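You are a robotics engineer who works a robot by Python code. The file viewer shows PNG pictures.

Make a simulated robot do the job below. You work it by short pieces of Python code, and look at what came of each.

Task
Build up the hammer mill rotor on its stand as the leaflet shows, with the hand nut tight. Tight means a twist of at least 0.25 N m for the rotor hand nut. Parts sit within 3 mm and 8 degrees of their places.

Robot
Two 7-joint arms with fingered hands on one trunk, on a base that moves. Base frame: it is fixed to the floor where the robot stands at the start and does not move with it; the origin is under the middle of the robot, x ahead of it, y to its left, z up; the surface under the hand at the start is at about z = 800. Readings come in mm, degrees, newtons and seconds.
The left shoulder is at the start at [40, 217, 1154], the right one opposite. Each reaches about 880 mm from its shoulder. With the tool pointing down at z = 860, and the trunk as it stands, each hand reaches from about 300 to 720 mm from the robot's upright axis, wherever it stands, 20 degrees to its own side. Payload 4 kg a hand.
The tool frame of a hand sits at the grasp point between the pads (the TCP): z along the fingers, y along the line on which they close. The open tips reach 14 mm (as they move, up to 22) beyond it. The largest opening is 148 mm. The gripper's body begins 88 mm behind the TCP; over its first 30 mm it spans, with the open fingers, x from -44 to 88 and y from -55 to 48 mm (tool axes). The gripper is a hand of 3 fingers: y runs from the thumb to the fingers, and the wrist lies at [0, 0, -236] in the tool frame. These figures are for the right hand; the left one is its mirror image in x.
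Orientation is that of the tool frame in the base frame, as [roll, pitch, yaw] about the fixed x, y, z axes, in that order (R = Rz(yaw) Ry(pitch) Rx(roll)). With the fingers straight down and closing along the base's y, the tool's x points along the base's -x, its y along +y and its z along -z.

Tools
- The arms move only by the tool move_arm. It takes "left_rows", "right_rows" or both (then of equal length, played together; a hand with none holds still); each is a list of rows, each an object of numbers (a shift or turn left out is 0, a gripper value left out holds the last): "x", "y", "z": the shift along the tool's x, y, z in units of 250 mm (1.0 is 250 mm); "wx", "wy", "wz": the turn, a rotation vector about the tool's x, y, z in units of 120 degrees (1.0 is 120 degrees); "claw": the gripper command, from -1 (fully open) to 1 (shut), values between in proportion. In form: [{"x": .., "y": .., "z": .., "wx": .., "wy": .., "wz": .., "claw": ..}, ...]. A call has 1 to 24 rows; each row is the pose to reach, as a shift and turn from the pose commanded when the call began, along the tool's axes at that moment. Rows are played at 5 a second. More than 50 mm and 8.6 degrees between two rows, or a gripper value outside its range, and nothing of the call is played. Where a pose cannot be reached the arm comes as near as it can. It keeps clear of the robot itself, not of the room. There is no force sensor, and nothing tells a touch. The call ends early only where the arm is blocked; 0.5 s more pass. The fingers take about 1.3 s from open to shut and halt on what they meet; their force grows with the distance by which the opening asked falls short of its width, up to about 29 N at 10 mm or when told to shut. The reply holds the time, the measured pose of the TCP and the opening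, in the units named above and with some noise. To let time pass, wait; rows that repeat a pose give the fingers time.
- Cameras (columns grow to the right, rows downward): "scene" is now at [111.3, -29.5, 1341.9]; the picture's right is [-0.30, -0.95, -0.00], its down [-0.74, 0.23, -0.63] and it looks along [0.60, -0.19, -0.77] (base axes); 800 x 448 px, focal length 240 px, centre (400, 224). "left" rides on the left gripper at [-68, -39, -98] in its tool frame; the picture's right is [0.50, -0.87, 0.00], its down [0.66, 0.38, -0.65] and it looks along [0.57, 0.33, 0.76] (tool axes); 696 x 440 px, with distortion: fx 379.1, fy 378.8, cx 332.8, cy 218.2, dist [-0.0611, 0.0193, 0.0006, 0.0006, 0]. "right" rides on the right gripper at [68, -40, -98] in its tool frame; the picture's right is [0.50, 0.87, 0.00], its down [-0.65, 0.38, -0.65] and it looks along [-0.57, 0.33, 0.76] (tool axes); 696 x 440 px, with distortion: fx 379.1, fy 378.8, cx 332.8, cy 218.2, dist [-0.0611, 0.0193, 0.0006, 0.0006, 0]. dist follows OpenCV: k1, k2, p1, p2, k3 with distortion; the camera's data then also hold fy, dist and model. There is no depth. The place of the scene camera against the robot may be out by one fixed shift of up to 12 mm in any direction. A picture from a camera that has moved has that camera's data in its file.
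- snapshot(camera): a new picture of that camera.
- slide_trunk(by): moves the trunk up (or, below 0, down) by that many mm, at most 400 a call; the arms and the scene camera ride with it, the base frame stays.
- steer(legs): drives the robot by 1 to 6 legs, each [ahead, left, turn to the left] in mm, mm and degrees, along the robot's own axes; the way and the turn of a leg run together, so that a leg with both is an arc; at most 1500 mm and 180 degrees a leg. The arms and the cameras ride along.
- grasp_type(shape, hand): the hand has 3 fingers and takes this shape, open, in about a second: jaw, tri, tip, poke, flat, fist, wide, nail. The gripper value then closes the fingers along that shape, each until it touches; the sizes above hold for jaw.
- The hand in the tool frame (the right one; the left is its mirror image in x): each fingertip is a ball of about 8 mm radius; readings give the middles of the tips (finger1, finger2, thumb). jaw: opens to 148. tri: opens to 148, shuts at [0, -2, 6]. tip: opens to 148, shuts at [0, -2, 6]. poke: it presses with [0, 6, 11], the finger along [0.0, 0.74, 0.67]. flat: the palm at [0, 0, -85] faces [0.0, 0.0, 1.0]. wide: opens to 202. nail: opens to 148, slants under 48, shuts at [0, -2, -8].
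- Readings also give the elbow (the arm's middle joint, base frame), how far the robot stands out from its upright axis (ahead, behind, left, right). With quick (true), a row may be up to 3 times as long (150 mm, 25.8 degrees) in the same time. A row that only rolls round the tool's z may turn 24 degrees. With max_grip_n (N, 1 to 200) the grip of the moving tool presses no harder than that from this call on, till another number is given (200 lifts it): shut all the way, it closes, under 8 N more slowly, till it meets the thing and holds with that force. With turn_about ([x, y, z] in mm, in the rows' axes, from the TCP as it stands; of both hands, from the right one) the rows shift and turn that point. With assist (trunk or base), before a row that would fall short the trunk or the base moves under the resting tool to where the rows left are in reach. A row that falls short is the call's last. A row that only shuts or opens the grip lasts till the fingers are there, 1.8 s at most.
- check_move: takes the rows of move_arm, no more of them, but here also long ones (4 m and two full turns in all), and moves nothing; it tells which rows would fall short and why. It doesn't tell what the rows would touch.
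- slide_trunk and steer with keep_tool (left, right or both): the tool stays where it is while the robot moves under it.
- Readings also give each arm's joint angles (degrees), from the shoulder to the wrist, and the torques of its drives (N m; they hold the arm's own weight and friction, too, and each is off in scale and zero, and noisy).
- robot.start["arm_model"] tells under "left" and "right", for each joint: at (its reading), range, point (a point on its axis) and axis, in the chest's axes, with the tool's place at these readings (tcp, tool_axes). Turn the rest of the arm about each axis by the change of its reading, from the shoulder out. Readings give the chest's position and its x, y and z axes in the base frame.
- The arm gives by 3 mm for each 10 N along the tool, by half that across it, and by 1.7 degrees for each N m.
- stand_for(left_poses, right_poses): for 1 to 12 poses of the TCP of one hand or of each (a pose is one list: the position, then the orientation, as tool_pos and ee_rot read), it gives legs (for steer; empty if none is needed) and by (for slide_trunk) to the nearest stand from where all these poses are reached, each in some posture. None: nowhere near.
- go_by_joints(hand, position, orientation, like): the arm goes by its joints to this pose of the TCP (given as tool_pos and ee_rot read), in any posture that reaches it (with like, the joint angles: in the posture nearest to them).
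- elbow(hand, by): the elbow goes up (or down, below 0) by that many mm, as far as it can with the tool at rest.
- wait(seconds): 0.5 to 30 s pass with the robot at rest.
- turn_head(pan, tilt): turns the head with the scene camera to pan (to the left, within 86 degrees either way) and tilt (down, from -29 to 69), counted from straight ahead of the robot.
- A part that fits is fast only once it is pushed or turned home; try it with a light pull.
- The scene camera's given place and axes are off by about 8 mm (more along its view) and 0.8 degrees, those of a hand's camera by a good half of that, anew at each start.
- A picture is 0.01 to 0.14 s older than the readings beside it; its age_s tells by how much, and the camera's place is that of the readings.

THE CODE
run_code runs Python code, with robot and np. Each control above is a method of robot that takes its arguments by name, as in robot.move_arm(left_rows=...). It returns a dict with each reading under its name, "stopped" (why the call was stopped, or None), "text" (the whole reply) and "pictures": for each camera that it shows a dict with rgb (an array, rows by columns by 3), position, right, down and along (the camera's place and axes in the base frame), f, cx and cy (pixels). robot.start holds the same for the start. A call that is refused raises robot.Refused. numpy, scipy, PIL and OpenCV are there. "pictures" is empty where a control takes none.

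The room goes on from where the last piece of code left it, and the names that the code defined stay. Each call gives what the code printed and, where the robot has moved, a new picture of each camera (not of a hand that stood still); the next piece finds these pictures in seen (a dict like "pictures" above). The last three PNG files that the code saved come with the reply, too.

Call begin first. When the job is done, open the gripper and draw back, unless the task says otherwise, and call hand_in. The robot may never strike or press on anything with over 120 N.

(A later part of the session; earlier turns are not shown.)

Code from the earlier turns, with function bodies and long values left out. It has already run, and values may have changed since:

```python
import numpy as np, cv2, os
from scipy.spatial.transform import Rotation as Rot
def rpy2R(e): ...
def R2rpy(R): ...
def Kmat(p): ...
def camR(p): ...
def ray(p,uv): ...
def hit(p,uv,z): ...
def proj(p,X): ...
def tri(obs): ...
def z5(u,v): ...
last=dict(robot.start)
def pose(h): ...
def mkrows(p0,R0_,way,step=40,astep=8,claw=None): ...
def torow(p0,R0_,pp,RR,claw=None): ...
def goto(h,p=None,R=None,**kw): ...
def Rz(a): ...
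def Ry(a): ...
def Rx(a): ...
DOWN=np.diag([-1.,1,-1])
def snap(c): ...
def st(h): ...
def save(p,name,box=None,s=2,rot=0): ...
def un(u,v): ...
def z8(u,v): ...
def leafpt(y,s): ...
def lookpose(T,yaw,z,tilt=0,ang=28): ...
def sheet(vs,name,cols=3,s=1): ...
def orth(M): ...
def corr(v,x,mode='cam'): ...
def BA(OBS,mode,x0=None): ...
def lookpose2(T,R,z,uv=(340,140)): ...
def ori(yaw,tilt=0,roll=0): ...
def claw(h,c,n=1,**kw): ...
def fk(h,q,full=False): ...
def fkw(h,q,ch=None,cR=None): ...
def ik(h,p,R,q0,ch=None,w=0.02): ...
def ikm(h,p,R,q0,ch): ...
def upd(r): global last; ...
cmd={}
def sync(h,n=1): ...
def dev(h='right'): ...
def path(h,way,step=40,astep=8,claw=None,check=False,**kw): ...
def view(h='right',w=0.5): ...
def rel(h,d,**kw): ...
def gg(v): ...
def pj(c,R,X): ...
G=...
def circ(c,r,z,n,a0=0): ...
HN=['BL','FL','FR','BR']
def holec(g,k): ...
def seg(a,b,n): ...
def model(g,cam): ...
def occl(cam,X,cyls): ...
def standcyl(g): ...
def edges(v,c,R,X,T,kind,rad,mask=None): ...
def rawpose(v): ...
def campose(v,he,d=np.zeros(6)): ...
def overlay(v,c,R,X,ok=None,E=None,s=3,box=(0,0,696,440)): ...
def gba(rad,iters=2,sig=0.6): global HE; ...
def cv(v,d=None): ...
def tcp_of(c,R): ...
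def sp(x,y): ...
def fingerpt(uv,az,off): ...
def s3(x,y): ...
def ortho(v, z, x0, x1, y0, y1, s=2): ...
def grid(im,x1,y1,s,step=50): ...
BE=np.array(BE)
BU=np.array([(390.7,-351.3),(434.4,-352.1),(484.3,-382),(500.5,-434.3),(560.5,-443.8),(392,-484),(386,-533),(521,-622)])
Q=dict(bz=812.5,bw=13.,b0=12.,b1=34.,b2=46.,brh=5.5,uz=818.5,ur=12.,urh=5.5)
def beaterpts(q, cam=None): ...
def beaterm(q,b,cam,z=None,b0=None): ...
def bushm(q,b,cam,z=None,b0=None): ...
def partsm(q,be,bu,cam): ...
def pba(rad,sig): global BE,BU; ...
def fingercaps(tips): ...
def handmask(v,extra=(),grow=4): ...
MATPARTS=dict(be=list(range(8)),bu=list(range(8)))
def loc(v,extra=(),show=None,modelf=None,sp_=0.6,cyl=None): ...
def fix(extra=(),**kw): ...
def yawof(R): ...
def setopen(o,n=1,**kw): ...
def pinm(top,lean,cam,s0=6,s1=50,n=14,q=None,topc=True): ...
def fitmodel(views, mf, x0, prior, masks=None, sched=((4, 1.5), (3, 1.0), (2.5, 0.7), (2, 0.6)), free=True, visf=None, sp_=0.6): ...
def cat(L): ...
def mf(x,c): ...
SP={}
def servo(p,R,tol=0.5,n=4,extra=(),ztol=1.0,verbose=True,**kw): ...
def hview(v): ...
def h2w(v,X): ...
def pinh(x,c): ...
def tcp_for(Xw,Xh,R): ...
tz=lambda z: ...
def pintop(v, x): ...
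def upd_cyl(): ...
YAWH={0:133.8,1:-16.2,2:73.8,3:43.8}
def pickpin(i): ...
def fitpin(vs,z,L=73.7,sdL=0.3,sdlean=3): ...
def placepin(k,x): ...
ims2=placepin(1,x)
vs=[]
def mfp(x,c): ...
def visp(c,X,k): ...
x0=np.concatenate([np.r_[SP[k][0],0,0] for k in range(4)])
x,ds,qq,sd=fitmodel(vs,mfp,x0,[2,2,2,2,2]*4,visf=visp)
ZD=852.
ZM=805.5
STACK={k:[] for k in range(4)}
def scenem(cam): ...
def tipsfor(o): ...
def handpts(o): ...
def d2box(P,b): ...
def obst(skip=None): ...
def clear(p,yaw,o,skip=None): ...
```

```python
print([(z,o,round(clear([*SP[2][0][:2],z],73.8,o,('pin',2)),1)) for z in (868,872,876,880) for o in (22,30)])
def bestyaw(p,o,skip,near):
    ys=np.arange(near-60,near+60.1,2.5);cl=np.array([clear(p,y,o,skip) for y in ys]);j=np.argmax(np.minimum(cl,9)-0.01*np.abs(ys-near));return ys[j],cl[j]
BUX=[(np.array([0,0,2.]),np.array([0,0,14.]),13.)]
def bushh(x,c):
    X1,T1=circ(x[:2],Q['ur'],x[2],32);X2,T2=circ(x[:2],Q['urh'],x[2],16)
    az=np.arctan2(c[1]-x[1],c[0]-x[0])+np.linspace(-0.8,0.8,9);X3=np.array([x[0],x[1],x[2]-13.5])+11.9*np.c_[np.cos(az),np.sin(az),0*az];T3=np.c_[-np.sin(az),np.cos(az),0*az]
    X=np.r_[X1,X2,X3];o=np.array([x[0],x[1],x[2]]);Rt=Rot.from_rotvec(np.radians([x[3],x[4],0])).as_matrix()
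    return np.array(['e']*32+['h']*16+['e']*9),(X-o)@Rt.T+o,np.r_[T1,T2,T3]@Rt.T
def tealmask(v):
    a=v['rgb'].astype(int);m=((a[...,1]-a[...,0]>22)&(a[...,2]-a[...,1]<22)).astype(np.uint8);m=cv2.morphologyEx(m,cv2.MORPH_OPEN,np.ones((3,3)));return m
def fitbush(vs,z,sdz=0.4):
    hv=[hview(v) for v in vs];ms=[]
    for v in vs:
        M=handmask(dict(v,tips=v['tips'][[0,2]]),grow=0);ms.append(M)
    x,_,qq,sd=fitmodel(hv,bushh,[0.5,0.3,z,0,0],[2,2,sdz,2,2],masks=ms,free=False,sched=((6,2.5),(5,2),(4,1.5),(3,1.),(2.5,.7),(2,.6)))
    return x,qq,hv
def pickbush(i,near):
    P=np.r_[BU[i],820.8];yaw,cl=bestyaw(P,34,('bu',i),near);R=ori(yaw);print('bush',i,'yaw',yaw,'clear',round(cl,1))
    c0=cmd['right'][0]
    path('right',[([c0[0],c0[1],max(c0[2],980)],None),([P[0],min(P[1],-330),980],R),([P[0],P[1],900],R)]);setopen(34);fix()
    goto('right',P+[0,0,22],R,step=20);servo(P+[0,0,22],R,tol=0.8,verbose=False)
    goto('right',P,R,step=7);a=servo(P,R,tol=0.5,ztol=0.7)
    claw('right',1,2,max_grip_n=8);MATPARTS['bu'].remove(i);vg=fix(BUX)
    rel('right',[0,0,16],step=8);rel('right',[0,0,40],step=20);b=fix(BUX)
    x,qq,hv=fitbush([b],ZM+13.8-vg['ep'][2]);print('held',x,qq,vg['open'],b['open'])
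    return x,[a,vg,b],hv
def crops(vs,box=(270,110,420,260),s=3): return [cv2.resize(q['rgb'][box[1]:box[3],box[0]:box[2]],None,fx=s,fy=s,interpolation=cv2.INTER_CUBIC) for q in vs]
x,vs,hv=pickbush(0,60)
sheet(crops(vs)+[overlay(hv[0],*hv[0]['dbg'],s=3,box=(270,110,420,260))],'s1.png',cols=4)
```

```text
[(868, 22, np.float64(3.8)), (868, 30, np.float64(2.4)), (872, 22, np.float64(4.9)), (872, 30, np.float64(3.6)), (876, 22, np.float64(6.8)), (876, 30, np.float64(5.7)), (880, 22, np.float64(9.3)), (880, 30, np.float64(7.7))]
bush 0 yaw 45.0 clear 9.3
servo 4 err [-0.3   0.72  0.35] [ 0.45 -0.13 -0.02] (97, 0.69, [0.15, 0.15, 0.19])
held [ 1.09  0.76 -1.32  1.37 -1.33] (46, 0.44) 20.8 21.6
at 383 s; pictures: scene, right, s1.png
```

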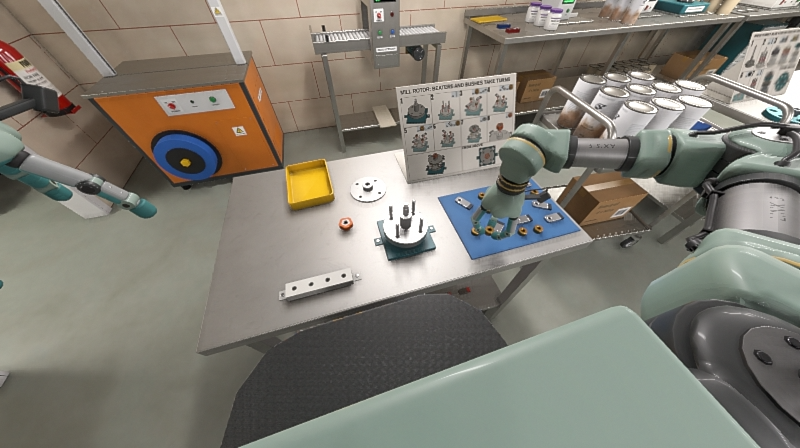

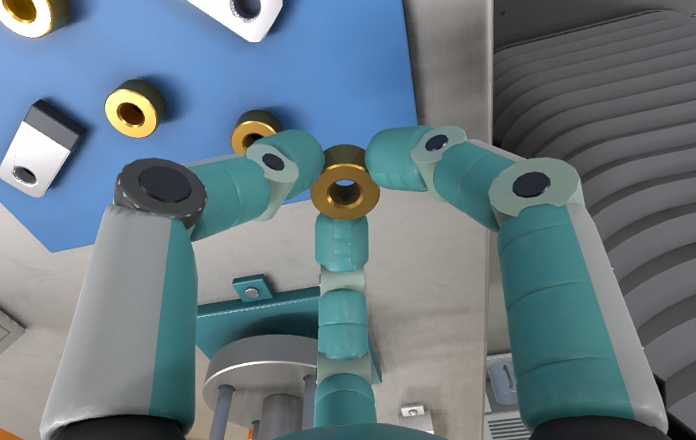

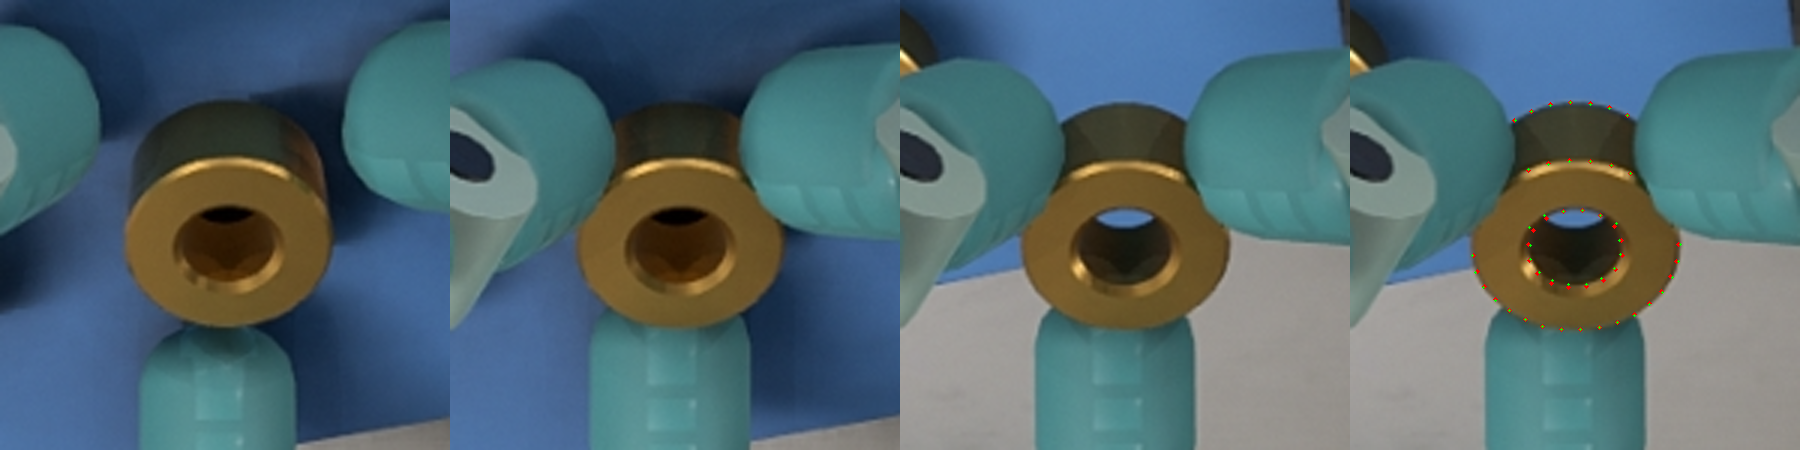

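```python
def stacktop(k): return ZD+sum(8 if s=='be' else 14 for s in STACK[k])
def pinat(k,z): return np.r_[SP[k][0][:2]-SP[k][1]*(SP[k][0][2]-z),z]
def placebush(k,x,gap=2.0):
    R=ori(YAWH[k]);bH=np.array([x[0],x[1],x[2]-13.8]);tz=lambda z:tcp_for(pinat(k,z),bH,R)
    c0=cmd['right'][0];path('right',[([c0[0],c0[1],975],None),(tz(965),R)]);fix(BUX)
    goto('right',tz(930),R,step=20);servo(tz(930),R,extra=BUX,tol=0.8,verbose=False)
    goto('right',tz(912),R,step=8);a=servo(tz(912),R,extra=BUX,tol=0.45);ims=[a];x0=fitbush([a],x[2],3)[0]
    zf=stacktop(k)+gap;zs=[z for z in (903,896,885,873,862) if z>zf+3]+[zf]
    for z in zs:
        goto('right',tz(z),R,step=2 if z>895 else 3.5);v=fix(BUX);y=fitbush([v],x[2],3)[0];e=v['ep']-tz(z);print(z,e,y-x0,v['tau'][:3],v['q_'][:2]);ims.append(v)
        if e[2]>2.3 or np.abs((y-x0)[:3]).max()>2.5:
            sheet(crops(ims,s=2),'s1.png',cols=6);raise RuntimeError('resistance')
    setopen(31,2);ims.append(fix());STACK[k].append('bu')
    P=pinat(k,908);goto('right',[P[0],P[1],930],step=10);fix();goto('right',[P[0],P[1],980]);ims.append(fix())
    return ims
ims=placebush(2,x)
sheet(crops(ims[:-1],s=2)+crops(ims[-1:],box=(270,0,420,150),s=2),'s1.png',cols=5)
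```

```text
servo 2 err [0.36 0.04 0.67] [-0.08  0.28  0.22] (62, 0.29, [0.22, 0.2, 0.29])
903 [ 1.37 -0.18  0.14] [ 0.05  0.02 -0.08  0.02 -0.04] [15.92 -1.18  7.07] (57, 0.2)
896 [ 0.86 -0.62  0.75] [ 0.03  0.08 -0.03 -0.01  0.21] [16.73 -0.4   6.01] (62, 0.22)
885 [-1.39 -0.08 -0.56] [-0.21 -0.13  0.33 -0.02  0.17] [16.23  0.28  6.8 ] (67, 0.2)
873 [ 0.55  0.42 -0.2 ] [-0.18 -0.16  0.22 -0.22  0.53] [15.82  0.02  6.23] (61, 0.3)
862 [-0.49 -0.33 -0.85] [ 0.36  0.45 -0.16 -0.82  0.51] [16.08 -0.32  6.73] (60, 0.34)
854.0 [-0.56  0.32 -0.67] [ 0.08  0.31  0.25 -1.31  0.71] [16.01 -0.14  6.91] (59, 0.32)
at 410 s; pictures: scene, right, s1.png
```

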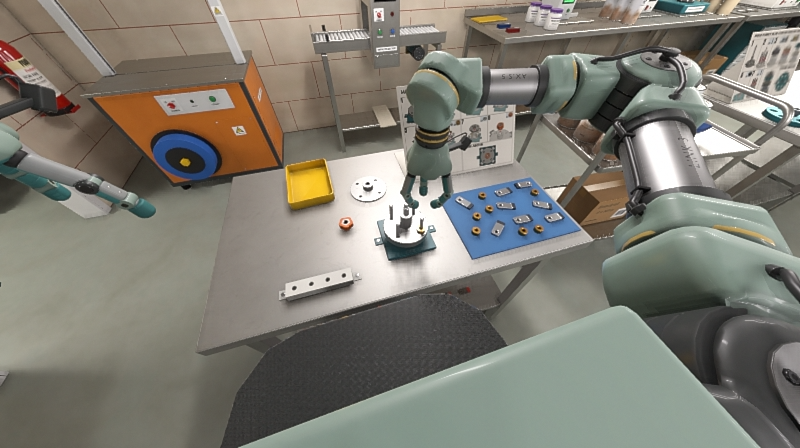

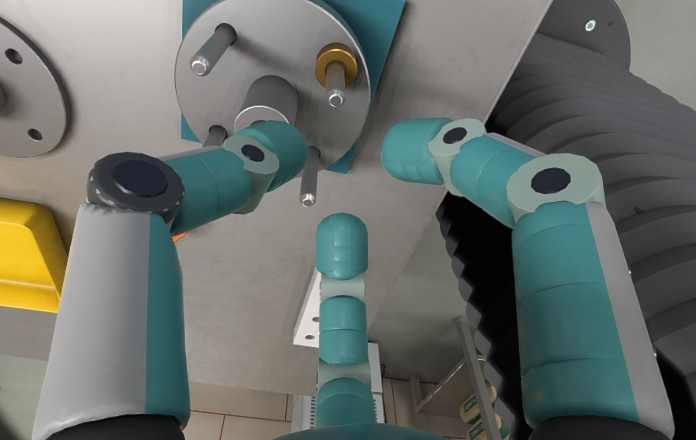

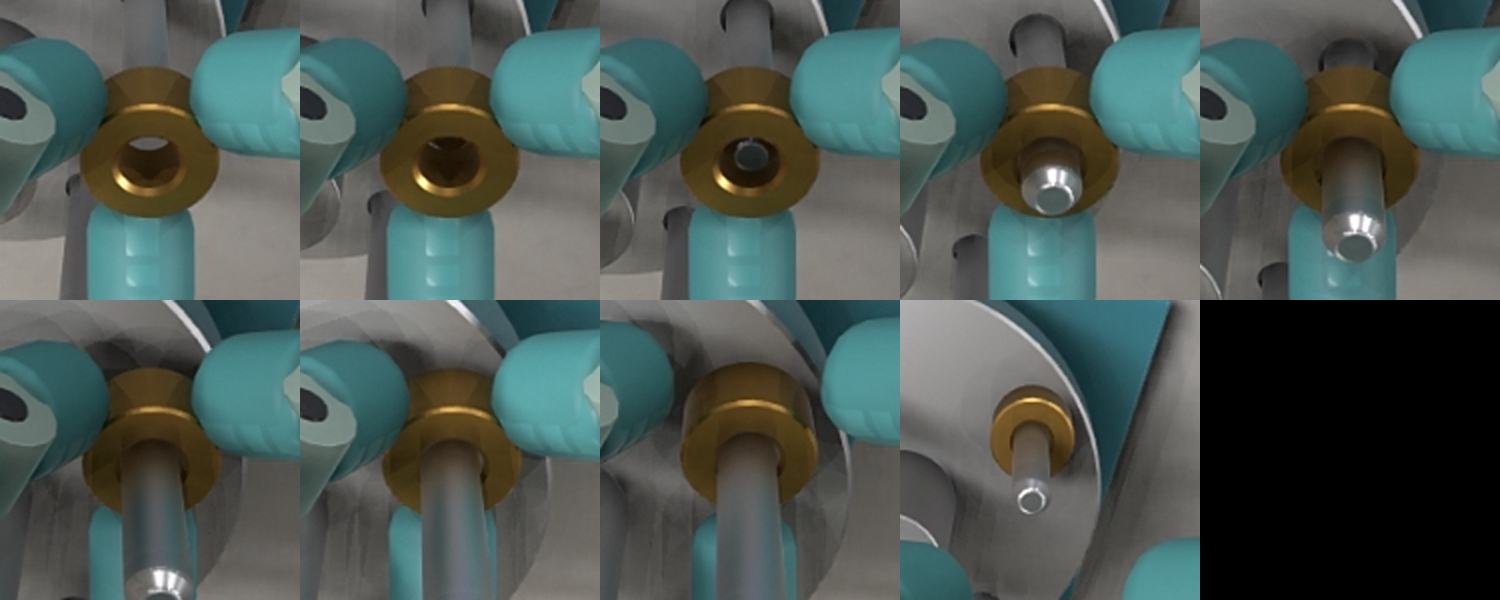

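```python
x,vs,hv=pickbush(1,100)
assert 18<vs[-1]['open']<26 and np.hypot(*x[:2])<3.5
ims=placebush(0,x)
sheet(crops(ims[:-1],s=1.5)+crops(ims[-1:],box=(270,0,420,150),s=1.5),'s1.png',cols=5)
```

```text
bush 1 yaw 112.5 clear 9.0
servo 1 err [-0.1  -0.17  0.34] [-0.12 -0.23  0.16] (90, 0.78, [0.14, 0.14, 0.15])
held [ 0.98 -1.05 -1.02  0.7  -1.07] (47, 0.43) 22.0 22.0
servo 4 err [0.01 0.44 0.05] [ 0.2  -0.04  0.14] (94, 0.37, [0.19, 0.19, 0.21])
903 [0.09 1.53 0.66] [ 0.04  0.   -0.03  0.01 -0.  ] [18.35 -0.32  6.64] (101, 0.48)
896 [0.42 0.1  0.23] [ 0.15  0.1  -0.26  0.12  0.16] [18.99 -0.78  6.48] (81, 0.39)
885 [-0.32 -0.95  1.17] [ 0.17 -0.2  -0.44  0.29  0.31] [18.75 -0.85  6.71] (74, 0.31)
873 [-0.68  0.55 -2.27] [ 0.06 -0.22 -0.28  0.32  0.24] [18.47 -0.44  6.45] (70, 0.4)
862 [ 0.05 -0.32  0.48] [-0.12 -0.14 -0.32  0.53  0.15] [19.37  0.06  6.78] (69, 0.47)
854.0 [0.64 0.71 0.82] [-0.01  0.09  0.1   0.71  0.16] [18.28 -0.59  7.09] (69, 0.45)
at 456 s; pictures: scene, right, s1.png
```

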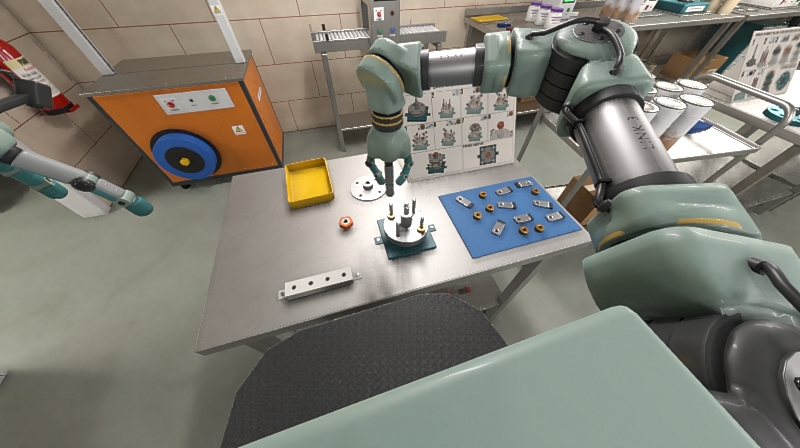

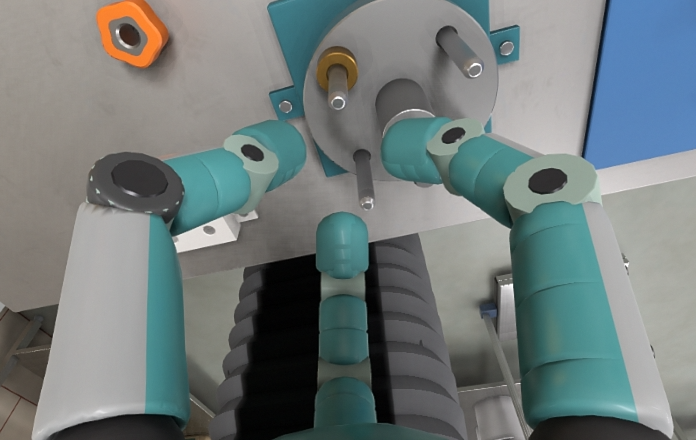

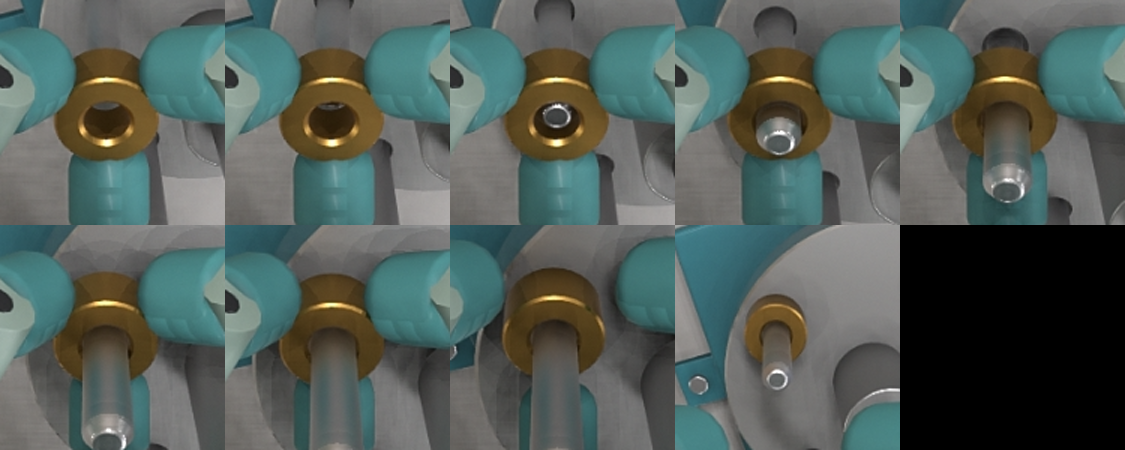

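```python
HOFF=31.0
def beaterpose(b,s,z):
    yaw=b[2]-30-120*s
    while yaw<-70: yaw+=360
    while yaw>290: yaw-=360
    u=np.array([np.cos(np.radians(b[2])),np.sin(np.radians(b[2]))]);return np.r_[b[:2]+HOFF*u,z],yaw
for i in range(8):
    P,yaw=beaterpose(BE[i],1,819.5);print(i,P,round(yaw),round(clear(P,yaw,38,('be',i)),1))
def beaterh(x,c):
    # x: hole x,y, top z, azimuth, roll about long axis, pitch about cross axis
    R=Rz(x[3])@Ry(x[5])@Rx(x[4]);k,X,T=beaterpts(Q,None)
    X2,T2=seg(np.array([Q['b2'],-11,0]),np.array([Q['b2'],11,0]),5)
    return k,X@R.T+x[:3],T@R.T
def BEX(s):
    az=np.radians(30+120*s);u=np.array([np.cos(az),np.sin(az),0]);f=lambda d,z:DOWN@(u*d+[0,0,z])
    return [(f(-32,-10),f(4,-10),15.)]
def fitbeater(vs,s,z,x0=None,sdz=0.4,sdt=1.5):
    hv=[hview(v) for v in vs];ms=[handmask(v,grow=-0.5) for v in vs];az=30+120*s
    for M,v in zip(ms,vs): M[:]=cv2.dilate(tealmask(v),np.ones((5,5),np.uint8))&M|handmask(v,grow=-3)
    if x0 is None: x0=[-HOFF*np.cos(np.radians(az)),-HOFF*np.sin(np.radians(az)),z,az,0,0]
    x,_,qq,sd=fitmodel(hv,beaterh,x0,[3,3,sdz,4,sdt,sdt],masks=ms,free=False,sched=((7,3),(6,2.5),(5,2),(4,1.5),(3,1.),(2.5,.7),(2,.6)))
    return x,qq,hv
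def pickbeater(i,s,z=819.3,F=10):
    P,yaw=beaterpose(BE[i],s,z);R=ori(yaw);print('beater',i,'yaw',round(yaw,1),'clear',round(clear(P,yaw,38,('be',i)),1))
    c0=cmd['right'][0];y0=yawof(cmd['right'][1]);y0=y0+360*round((110-last['right_joint angles'][6]-y0)/360)
    mid=np.array([P[0],min(P[1],-330),960]);c1=np.array([c0[0],c0[1],max(c0[2],975)])
    path('right',[(c1,None)]+[(c1+(mid-c1)*t,ori(y0+(yaw-y0)*t)) for t in (1/3,2/3,1)]+[([P[0],P[1],890],R)]);setopen(38);fix()
    goto('right',P+[0,0,22],R,step=20);servo(P+[0,0,22],R,tol=0.8,verbose=False)
    goto('right',P+[0,0,4],R,step=7);servo(P+[0,0,4],R,tol=0.7,verbose=False)
    goto('right',P,R,step=3);a=servo(P,R,tol=0.7,ztol=0.5,n=2)
    claw('right',1,2,max_grip_n=F);MATPARTS['be'].remove(i);vg=fix(BEX(s))
    rel('right',[0,0,16],step=5);rel('right',[0,0,30],step=15);b=fix(BEX(s))
    x,qq,hv=fitbeater([b],s,Q['bz']-vg['ep'][2]);print('held',x,qq,vg['open'],b['open'],b['tips'].ravel())
    return x,[a,vg,b],hv
x,vs,hv=pickbeater(5,-1)
bx=(210,100,480,280)
sheet(crops(vs,bx)+[overlay(hv[0],*hv[0]['dbg'],s=3,box=bx)],'s1.png',cols=2)
```

```text
0 [ 538.24 -381.07  819.5 ] 59 8.4
1 [ 557.59 -537.78  819.5 ] 124 3.3
2 [ 568.43 -595.61  819.5 ] -65 -0.8
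3 [ 493.01 -508.88  819.5 ] 99 10.3
4 [ 458.9  -620.81  819.5 ] 86 5.2
5 [ 434.82 -432.82  819.5 ] 159 16.5
6 [ 433.27 -527.26  819.5 ] 117 6.6
7 [ 411.3  -624.34  819.5 ] 119 3.8
beater 5 yaw 38.7 clear 16.4
servo 2 err [-0.11  0.42 -1.09] [-0.06  0.05  0.29] (139, 0.64, [0.15, 0.12, 0.13])
held [ -2.73  28.76  -6.46 -89.88  -0.44  -3.7 ] (34, 0.69) 27.0 23.4 [ 15.8   6.3   4.4 -15.3   6.3   4.7  -0.1 -14.5   2.9]
at 475 s; pictures: scene, right, s1.png
```

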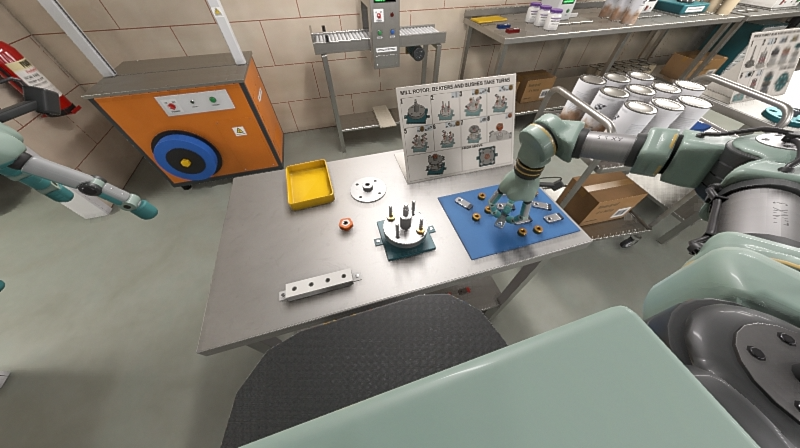

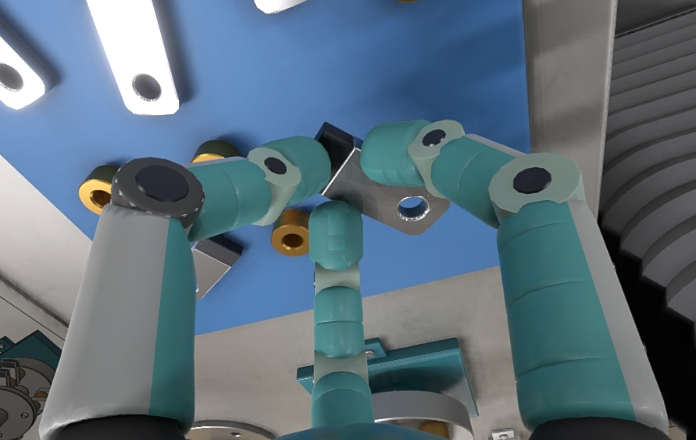

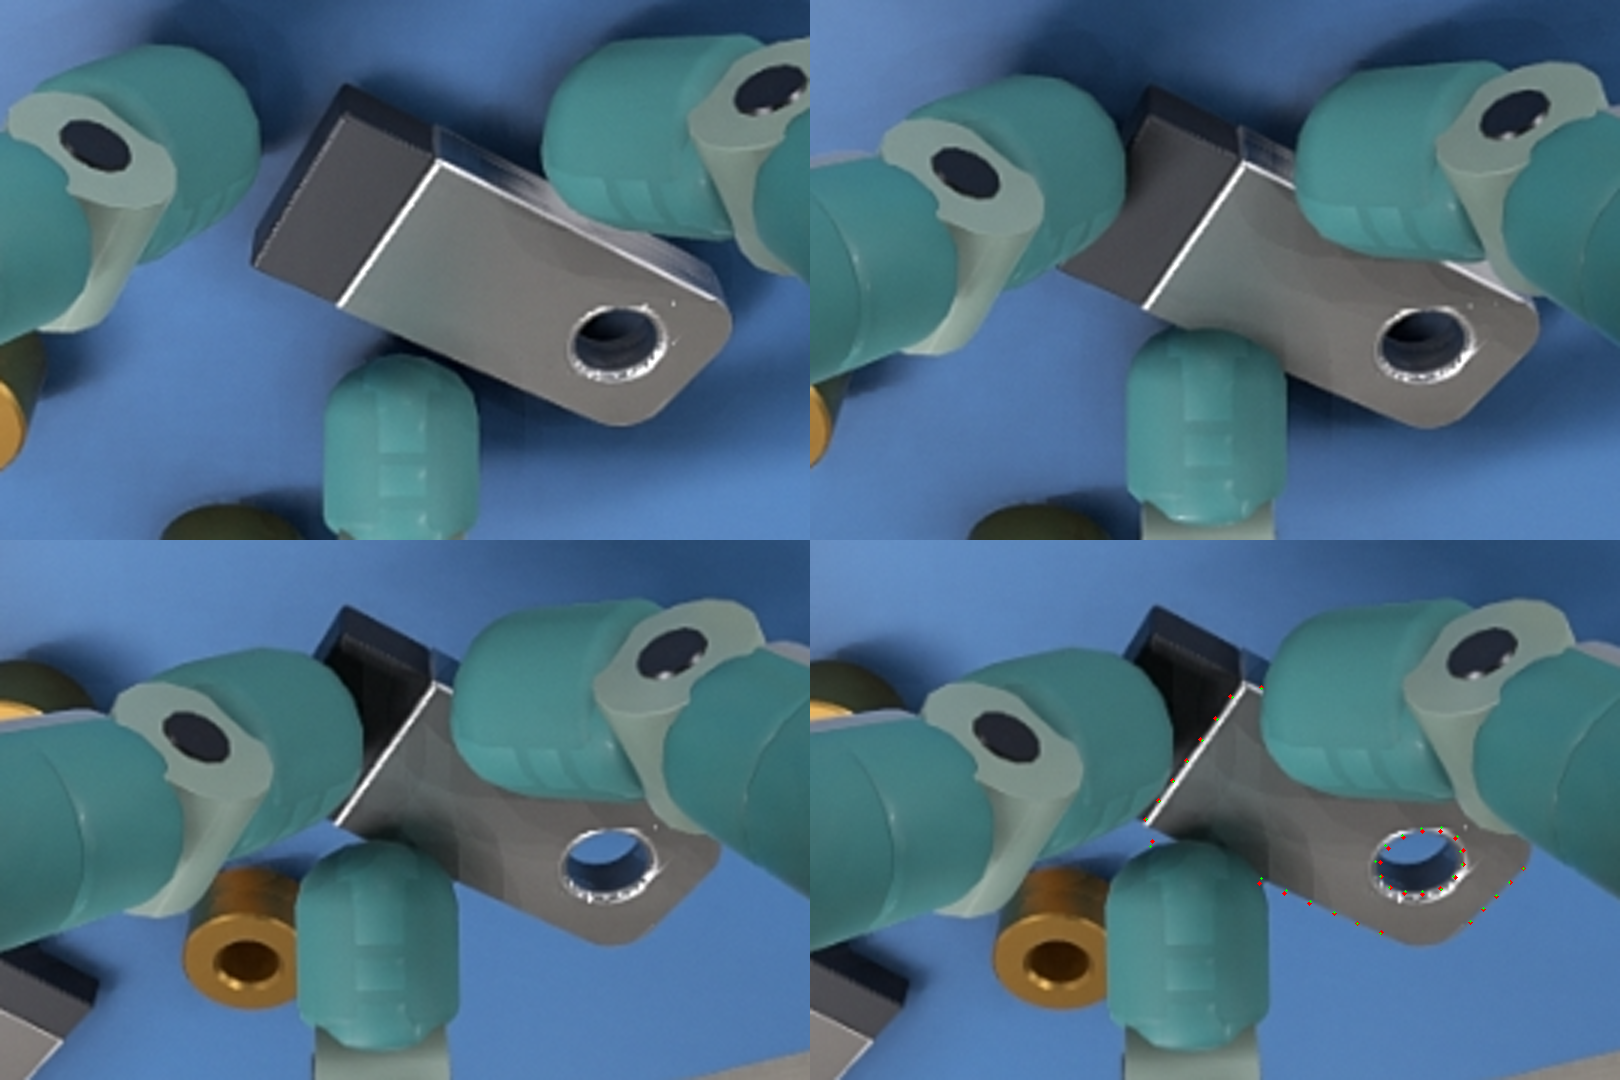

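```python
P,yaw=beaterpose(BE[5],-1,823);goto('right',P+[0,0,6],ori(yaw),step=15);v0=fix(BEX(-1));goto('right',P,ori(yaw),step=3)
setopen(40,2);v1=fix();rel('right',[0,0,30],step=10)
upd(robot.grasp_type(shape='nail',hand='right'));setopen(40,2);sync('right');v=fix();print(v['ep'],v['tips'],v['open'])
def refit_beater(i,vs):
    x,ds,qq,sd=fitmodel(vs,lambda x,c:beaterm(Q,x,c,b0=BE[i]),BE[i],[5,5,8],free=False,sched=((10,4),(7,3),(5,2),(4,1.5),(3,1.),(2,.6)))
    print('refit',x-BE[i],qq);BE[i]=x
refit_beater(5,[v]);MATPARTS['be'].append(5)
sheet(crops([v0,v1,v],bx)+[overlay(v,*v['dbg'],s=3,box=bx)],'s1.png',cols=2,s=0.8)
```

```text
[ 436.1  -432.16  852.98] [[ 24.2  15.4  -7.6]
 [-24.   14.5  -8.3]
 [  0.4 -27.9  -8. ]] 40.3
refit [0.66 0.91 0.12] (22, 0.1)
at 485 s; pictures: scene, right, s1.png
```

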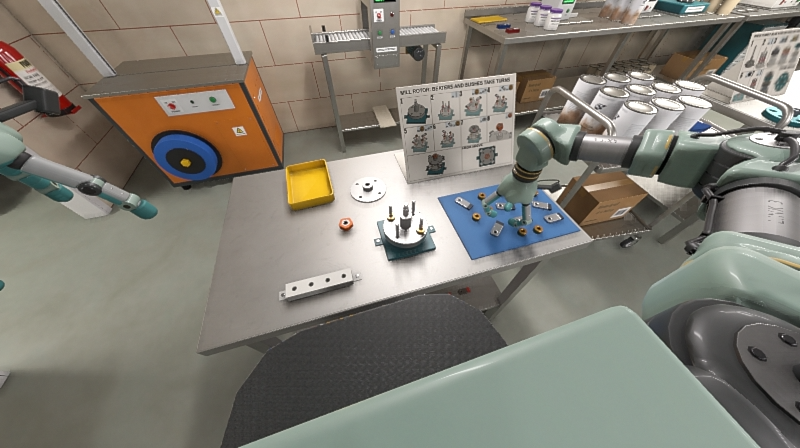

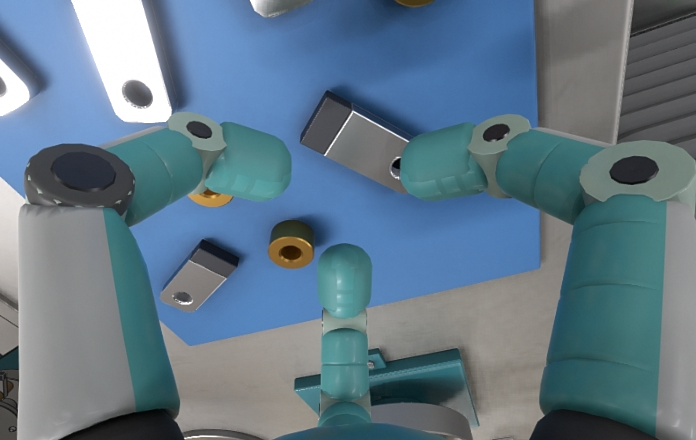

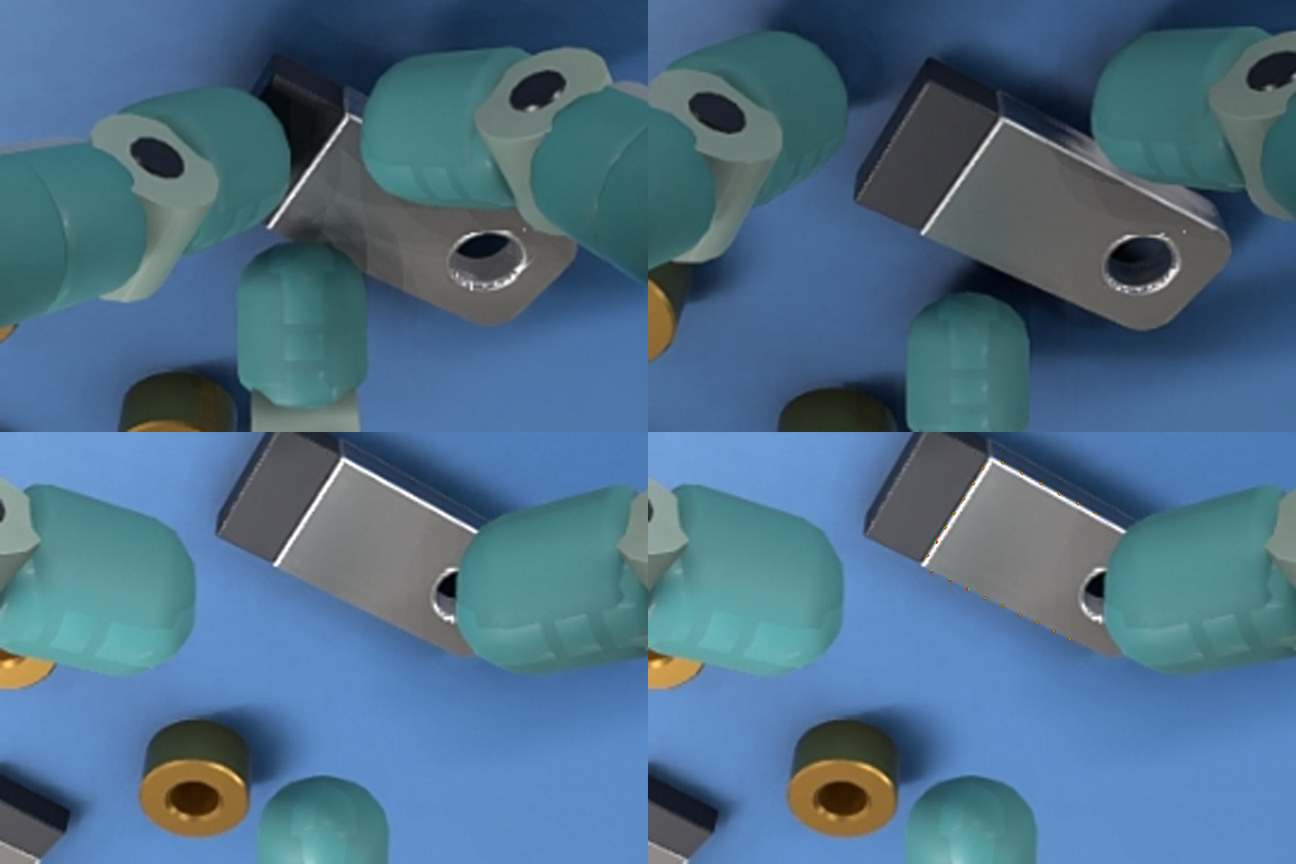

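```python
SHAPE='nail'
def tipsfor(o):
    r=o/2+8;z=-8. if SHAPE=='nail' else 6.;return np.array([[r*0.866,r*0.5,z],[-r*0.866,r*0.5,z],[0,-r,z]])
for i in range(8):
    P,yaw=beaterpose(BE[i],1,805.5);print(i,round(clear(P,yaw,38,('be',i)),1),end='; ')
P,yaw=beaterpose(BE[5],-1,805.5);R=ori(yaw)
goto('right',P+[0,0,18],R,step=10);servo(P+[0,0,18],R,tol=0.8)
goto('right',P+[0,0,5],R,step=5);servo(P+[0,0,5],R,tol=0.7)
ims=[]
for dz in (2,0.5,-1):
    goto('right',P+[0,0,dz],R,step=2);v=fix();print(dz,v['ep']-P,v['tau'][:3],v['tips'][:,2],v['q_']);ims.append(v)
    if v['ep'][2]-P[2]-dz>1.2: break
sheet(crops(ims,bx),'s1.png',cols=3,s=0.7)
```

```text
0 2.5; 1 -3.5; 2 -9.0; 3 -2.5; 4 -7.6; 5 8.2; 6 -3.8; 7 -2.1; servo 3 err [-0.31  0.36  0.74] [0.05 0.16 0.05] (152, 0.5, [0.15, 0.12, 0.14])
servo 1 err [-0.43  0.32 -0.25] [ 0.03 -0.   -0.01] (143, 0.58, [0.14, 0.11, 0.12])
2 [0.58 0.46 1.72] [11.81  1.48  6.28] [-7.6 -8.3 -8. ] (133, 0.63, [0.13, 0.11, 0.12])
0.5 [ 0.34 -0.51  0.15] [12.36  2.47  6.48] [-7.6 -8.3 -8. ] (131, 0.61, [0.13, 0.11, 0.12])
-1 [-0.46 -0.14 -0.21] [11.78  2.41  6.16] [-9.2 -8.3 -8. ] (131, 0.51, [0.13, 0.11, 0.12])
at 495 s; pictures: scene, right, s1.png
```

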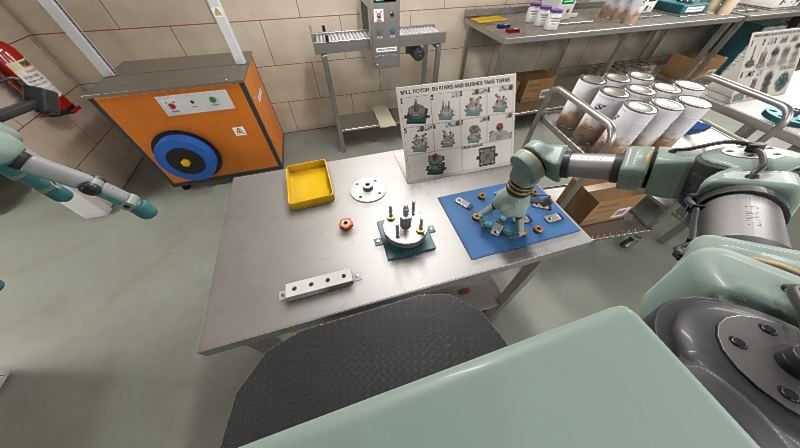

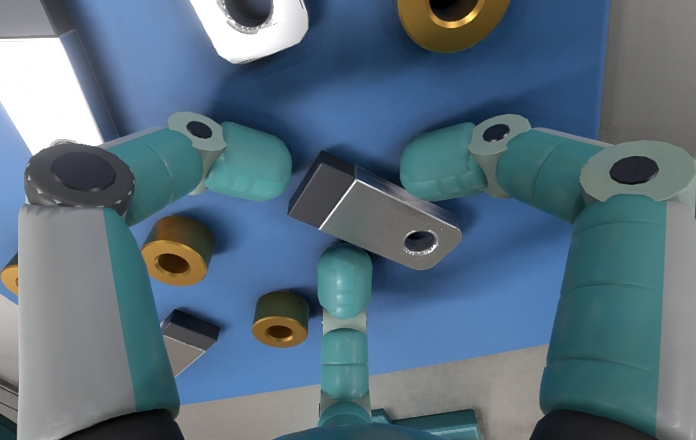

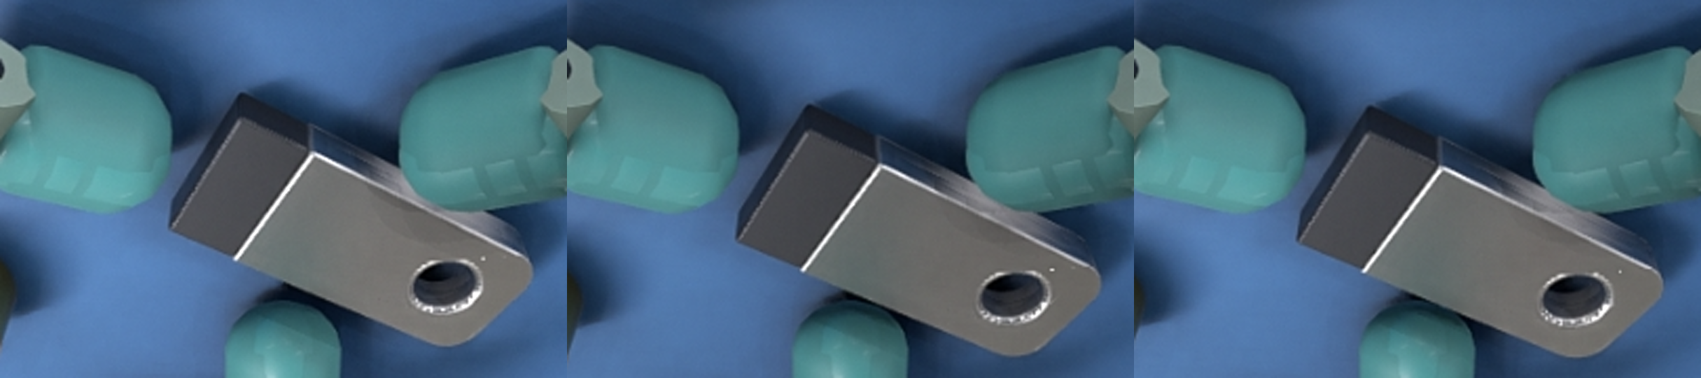

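```python
rel('right',[0,0,-1.5]);a=fix();print(a['ep']-P,a['tau'][:3],a['tips'][:,2])
claw('right',1,2,max_grip_n=5);MATPARTS['be'].remove(5);BX=[(a_+[0,0,-14],b_+[0,0,-14],r_) for a_,b_,r_ in BEX(-1)];vg=fix(BX);print(vg['ep']-P,vg['open'],vg['tips'].ravel())
rel('right',[0,0,12],step=4);b=fix(BX);print(b['open'],b['tips'].ravel())
upd(robot.wait(seconds=3));c_=fix(BX);print(c_['open'],c_['tips'].ravel())
for q in (vg,b,c_):
    x,qq,hv=fitbeater([q],-1,Q['bz']-vg['ep'][2]);print(x,qq)
bx=(220,120,490,300)
sheet(crops([a,vg,b],bx)+[overlay(hv[0],*hv[0]['dbg'],s=3,box=bx)],'s1.png',cols=2,s=0.8)
```

```text
[-0.69 -0.22 -0.47] [11.35  0.86  5.5 ] [-9.2 -8.3 -8. ]
[-0.51  0.43 -0.78] 27.3 [ 18.7  10.6  -8.9 -19.5   9.7  -8.1   0.2 -20.8  -9.1]
27.1 [ 19.   11.2  -7.8 -18.8   9.9  -8.3   0.2 -20.8  -9.1]
26.6 [ 19.1   9.2  -7.9 -17.4   9.3  -8.    0.1 -20.4  -8.5]
[  0.52  30.74   8.92 -90.59  -0.53  -0.38] (38, 0.55)
[  0.16  30.98   8.8  -90.9   -0.97  -2.04] (38, 0.43)
[  0.22  30.92   8.94 -90.83  -0.91  -0.69] (39, 0.39)
at 503 s; pictures: scene, right, s1.png
```

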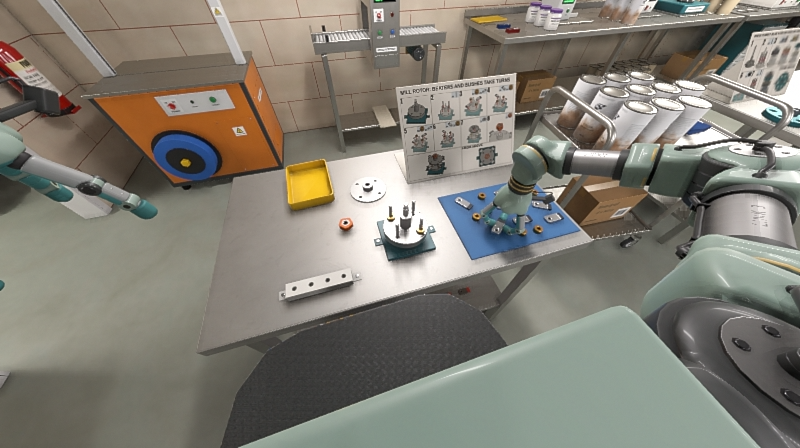

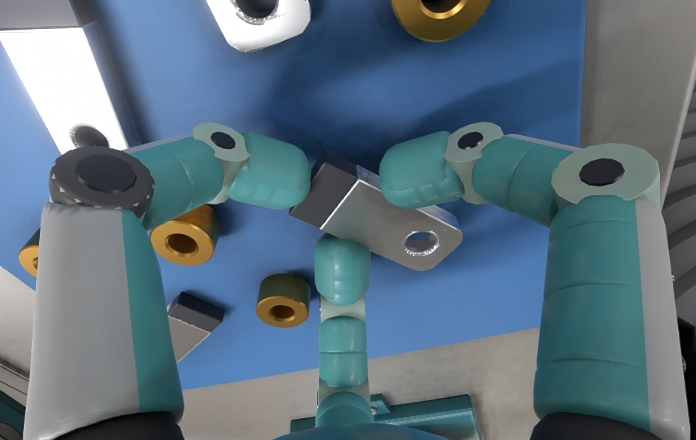

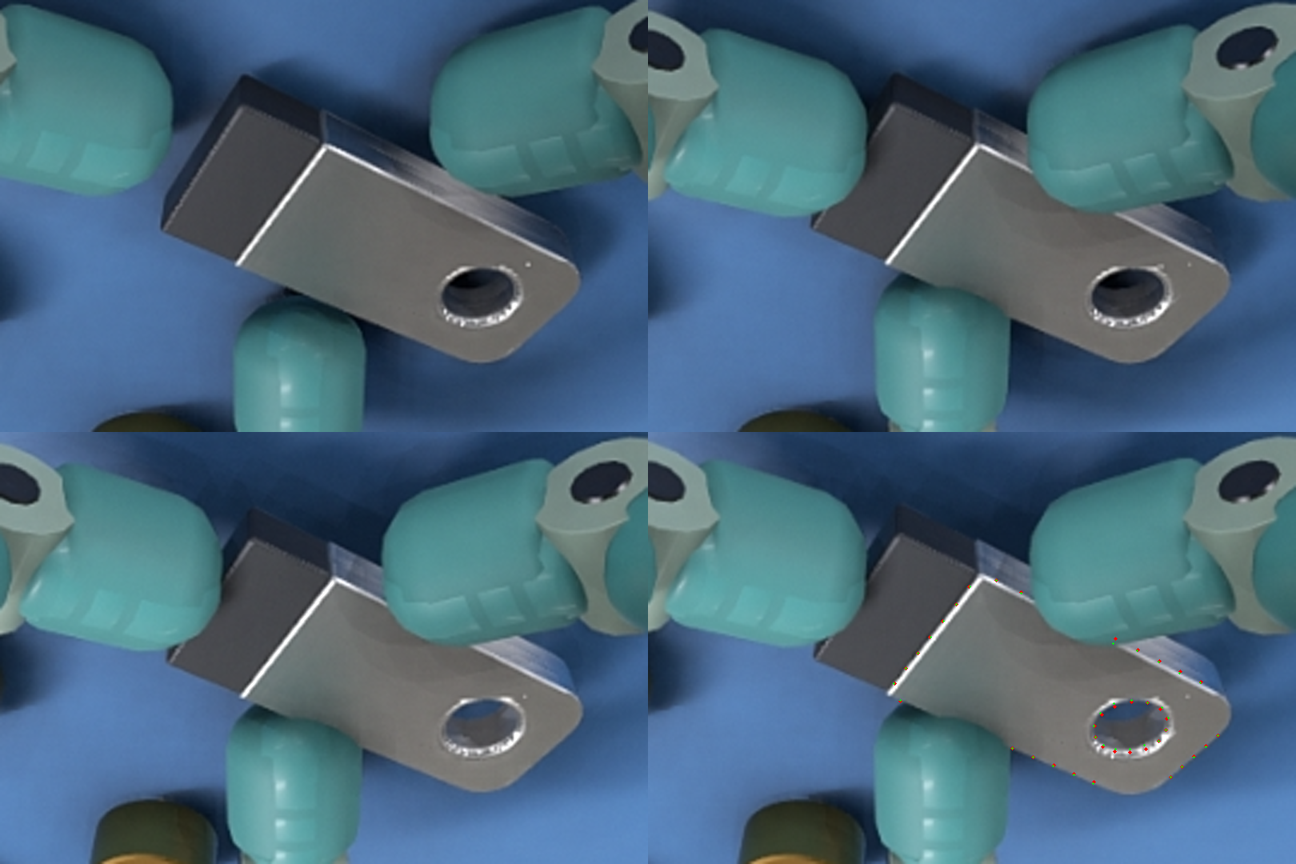

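```python
def BEX(s):
    az=np.radians(30+120*s);u=np.array([np.cos(az),np.sin(az),0]);f=lambda d,z:DOWN@(u*d+[0,0,z])
    return [(f(-32,4),f(4,4),15.)]
def curyaw():
    y0=yawof(cmd['right'][1]);return y0+360*round((100-last['right_joint angles'][6]-y0)/360)
def travel(p,yaw,z=975,step=30,astep=8):
    c0=cmd['right'][0];y0=curyaw();c1=np.array([c0[0],c0[1],max(c0[2],z)]);p=np.array([p[0],p[1],max(z,p[2])])
    path('right',[(c1,None)]+[(c1+(p-c1)*t,ori(y0+(yaw-y0)*t)) for t in (1/3,2/3,1)],step=step,astep=astep)
def placebeater(k,s,x,gap=1.5,stop=None):
    def plan(x):
        yaw=G['a0']+90*k-x[3]
        while yaw>290: yaw-=360
        while yaw<-60: yaw+=360
        R=ori(yaw);bH=np.array([x[0],x[1],x[2]-8]);return yaw,R,(lambda z:tcp_for(pinat(k,z),bH,R))
    yaw,R,tz=plan(x);E_=BEX(s)
    travel(tz(965),yaw,965);v=fix(E_);goto('right',tz(935),R,step=15);v=fix(E_)
    y,qq,hv=fitbeater([v],s,x[2],x0=np.r_[x[:4],0,0]);print('in hand',y,qq,v['open'])
    if np.abs(y-x)[:2].max()>2 or v['open']<25: raise RuntimeError('moved in hand')
    x=y;yaw,R,tz=plan(x);goto('right',tz(922),R,step=8);servo(tz(922),R,extra=E_,tol=0.8,verbose=False)
    goto('right',tz(911),R,step=4);a=servo(tz(911),R,extra=E_,tol=0.45);ims=[a]
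    zf=stacktop(k)+gap;zs=[z for z in (905,900,893,885,877,869,861) if z>zf+3]+[zf]
    for z in zs:
        goto('right',tz(z),R,step=2 if z>895 else 3);v=fix(E_);y,qq,_=fitbeater([v],s,x[2],x0=x,sdz=2,sdt=4);e=v['ep']-tz(z);print(z,e,y-x,qq,v['open']);ims.append(v)
        if e[2]>2.6 or np.abs((y-x)[:3]).max()>2.5 or np.abs(y-x)[3:].max()>7:
            sheet(crops(ims,bx,s=1.5),'s1.png',cols=4);raise RuntimeError('resistance')
    setopen(37,2);ims.append(fix());STACK[k].append('be')
    P=cmd['right'][0].copy();goto('right',[P[0],P[1],P[2]+20],step=7);fix();goto('right',[P[0],P[1],965]);ims.append(fix())
    return ims
rel('right',[0,0,30],step=10)
ims=placebeater(3,-1,x)
sheet(crops(ims[:-1],bx,s=1.5)+crops(ims[-1:],(250,0,520,180),s=1.5),'s1.png',cols=4)
```

```text
in hand [ -0.4   31.03   8.77 -90.    -0.94  -1.2 ] (38, 0.58) 26.6
servo 1 err [ 0.04 -0.29 -0.12] [-0.14  0.03 -0.22] (62, 0.23, [0.23, 0.21, 0.27])
905 [-0.38 -0.02 -0.52] [ 0.9   0.4  -1.03 -0.45 -0.36  0.31] (37, 0.57) 26.3
900 [0.81 0.21 0.78] [ 0.42  0.25 -0.43 -0.13 -1.13  0.66] (36, 0.39) 26.3
893 [-0.16  0.52 -0.22] [ 0.76  0.3  -0.54 -0.54  0.13  0.65] (36, 0.24) 26.3
885 [-0.01  0.38  0.48] [ 0.87  0.39 -0.86 -0.52 -0.01  0.46] (28, 0.56) 26.3
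877 [-0.98  0.33 -0.62] [ 0.73  0.34 -0.82 -0.46 -0.59  0.33] (27, 0.51) 26.3
869 [ 0.02 -0.78  0.03] [ 0.54  0.36 -0.66 -0.23 -0.91  0.53] (28, 0.33) 26.3
861 [-0.29  0.3  -0.56] [ 0.44  0.22 -0.97  0.    0.22 -0.02] (29, 0.45) 26.5
853.5 [1.09 0.77 1.11] [-0.92  0.14  0.03  2.44  2.33  1.47] (28, 0.46) 26.3
at 533 s; pictures: scene, right, s1.png
```

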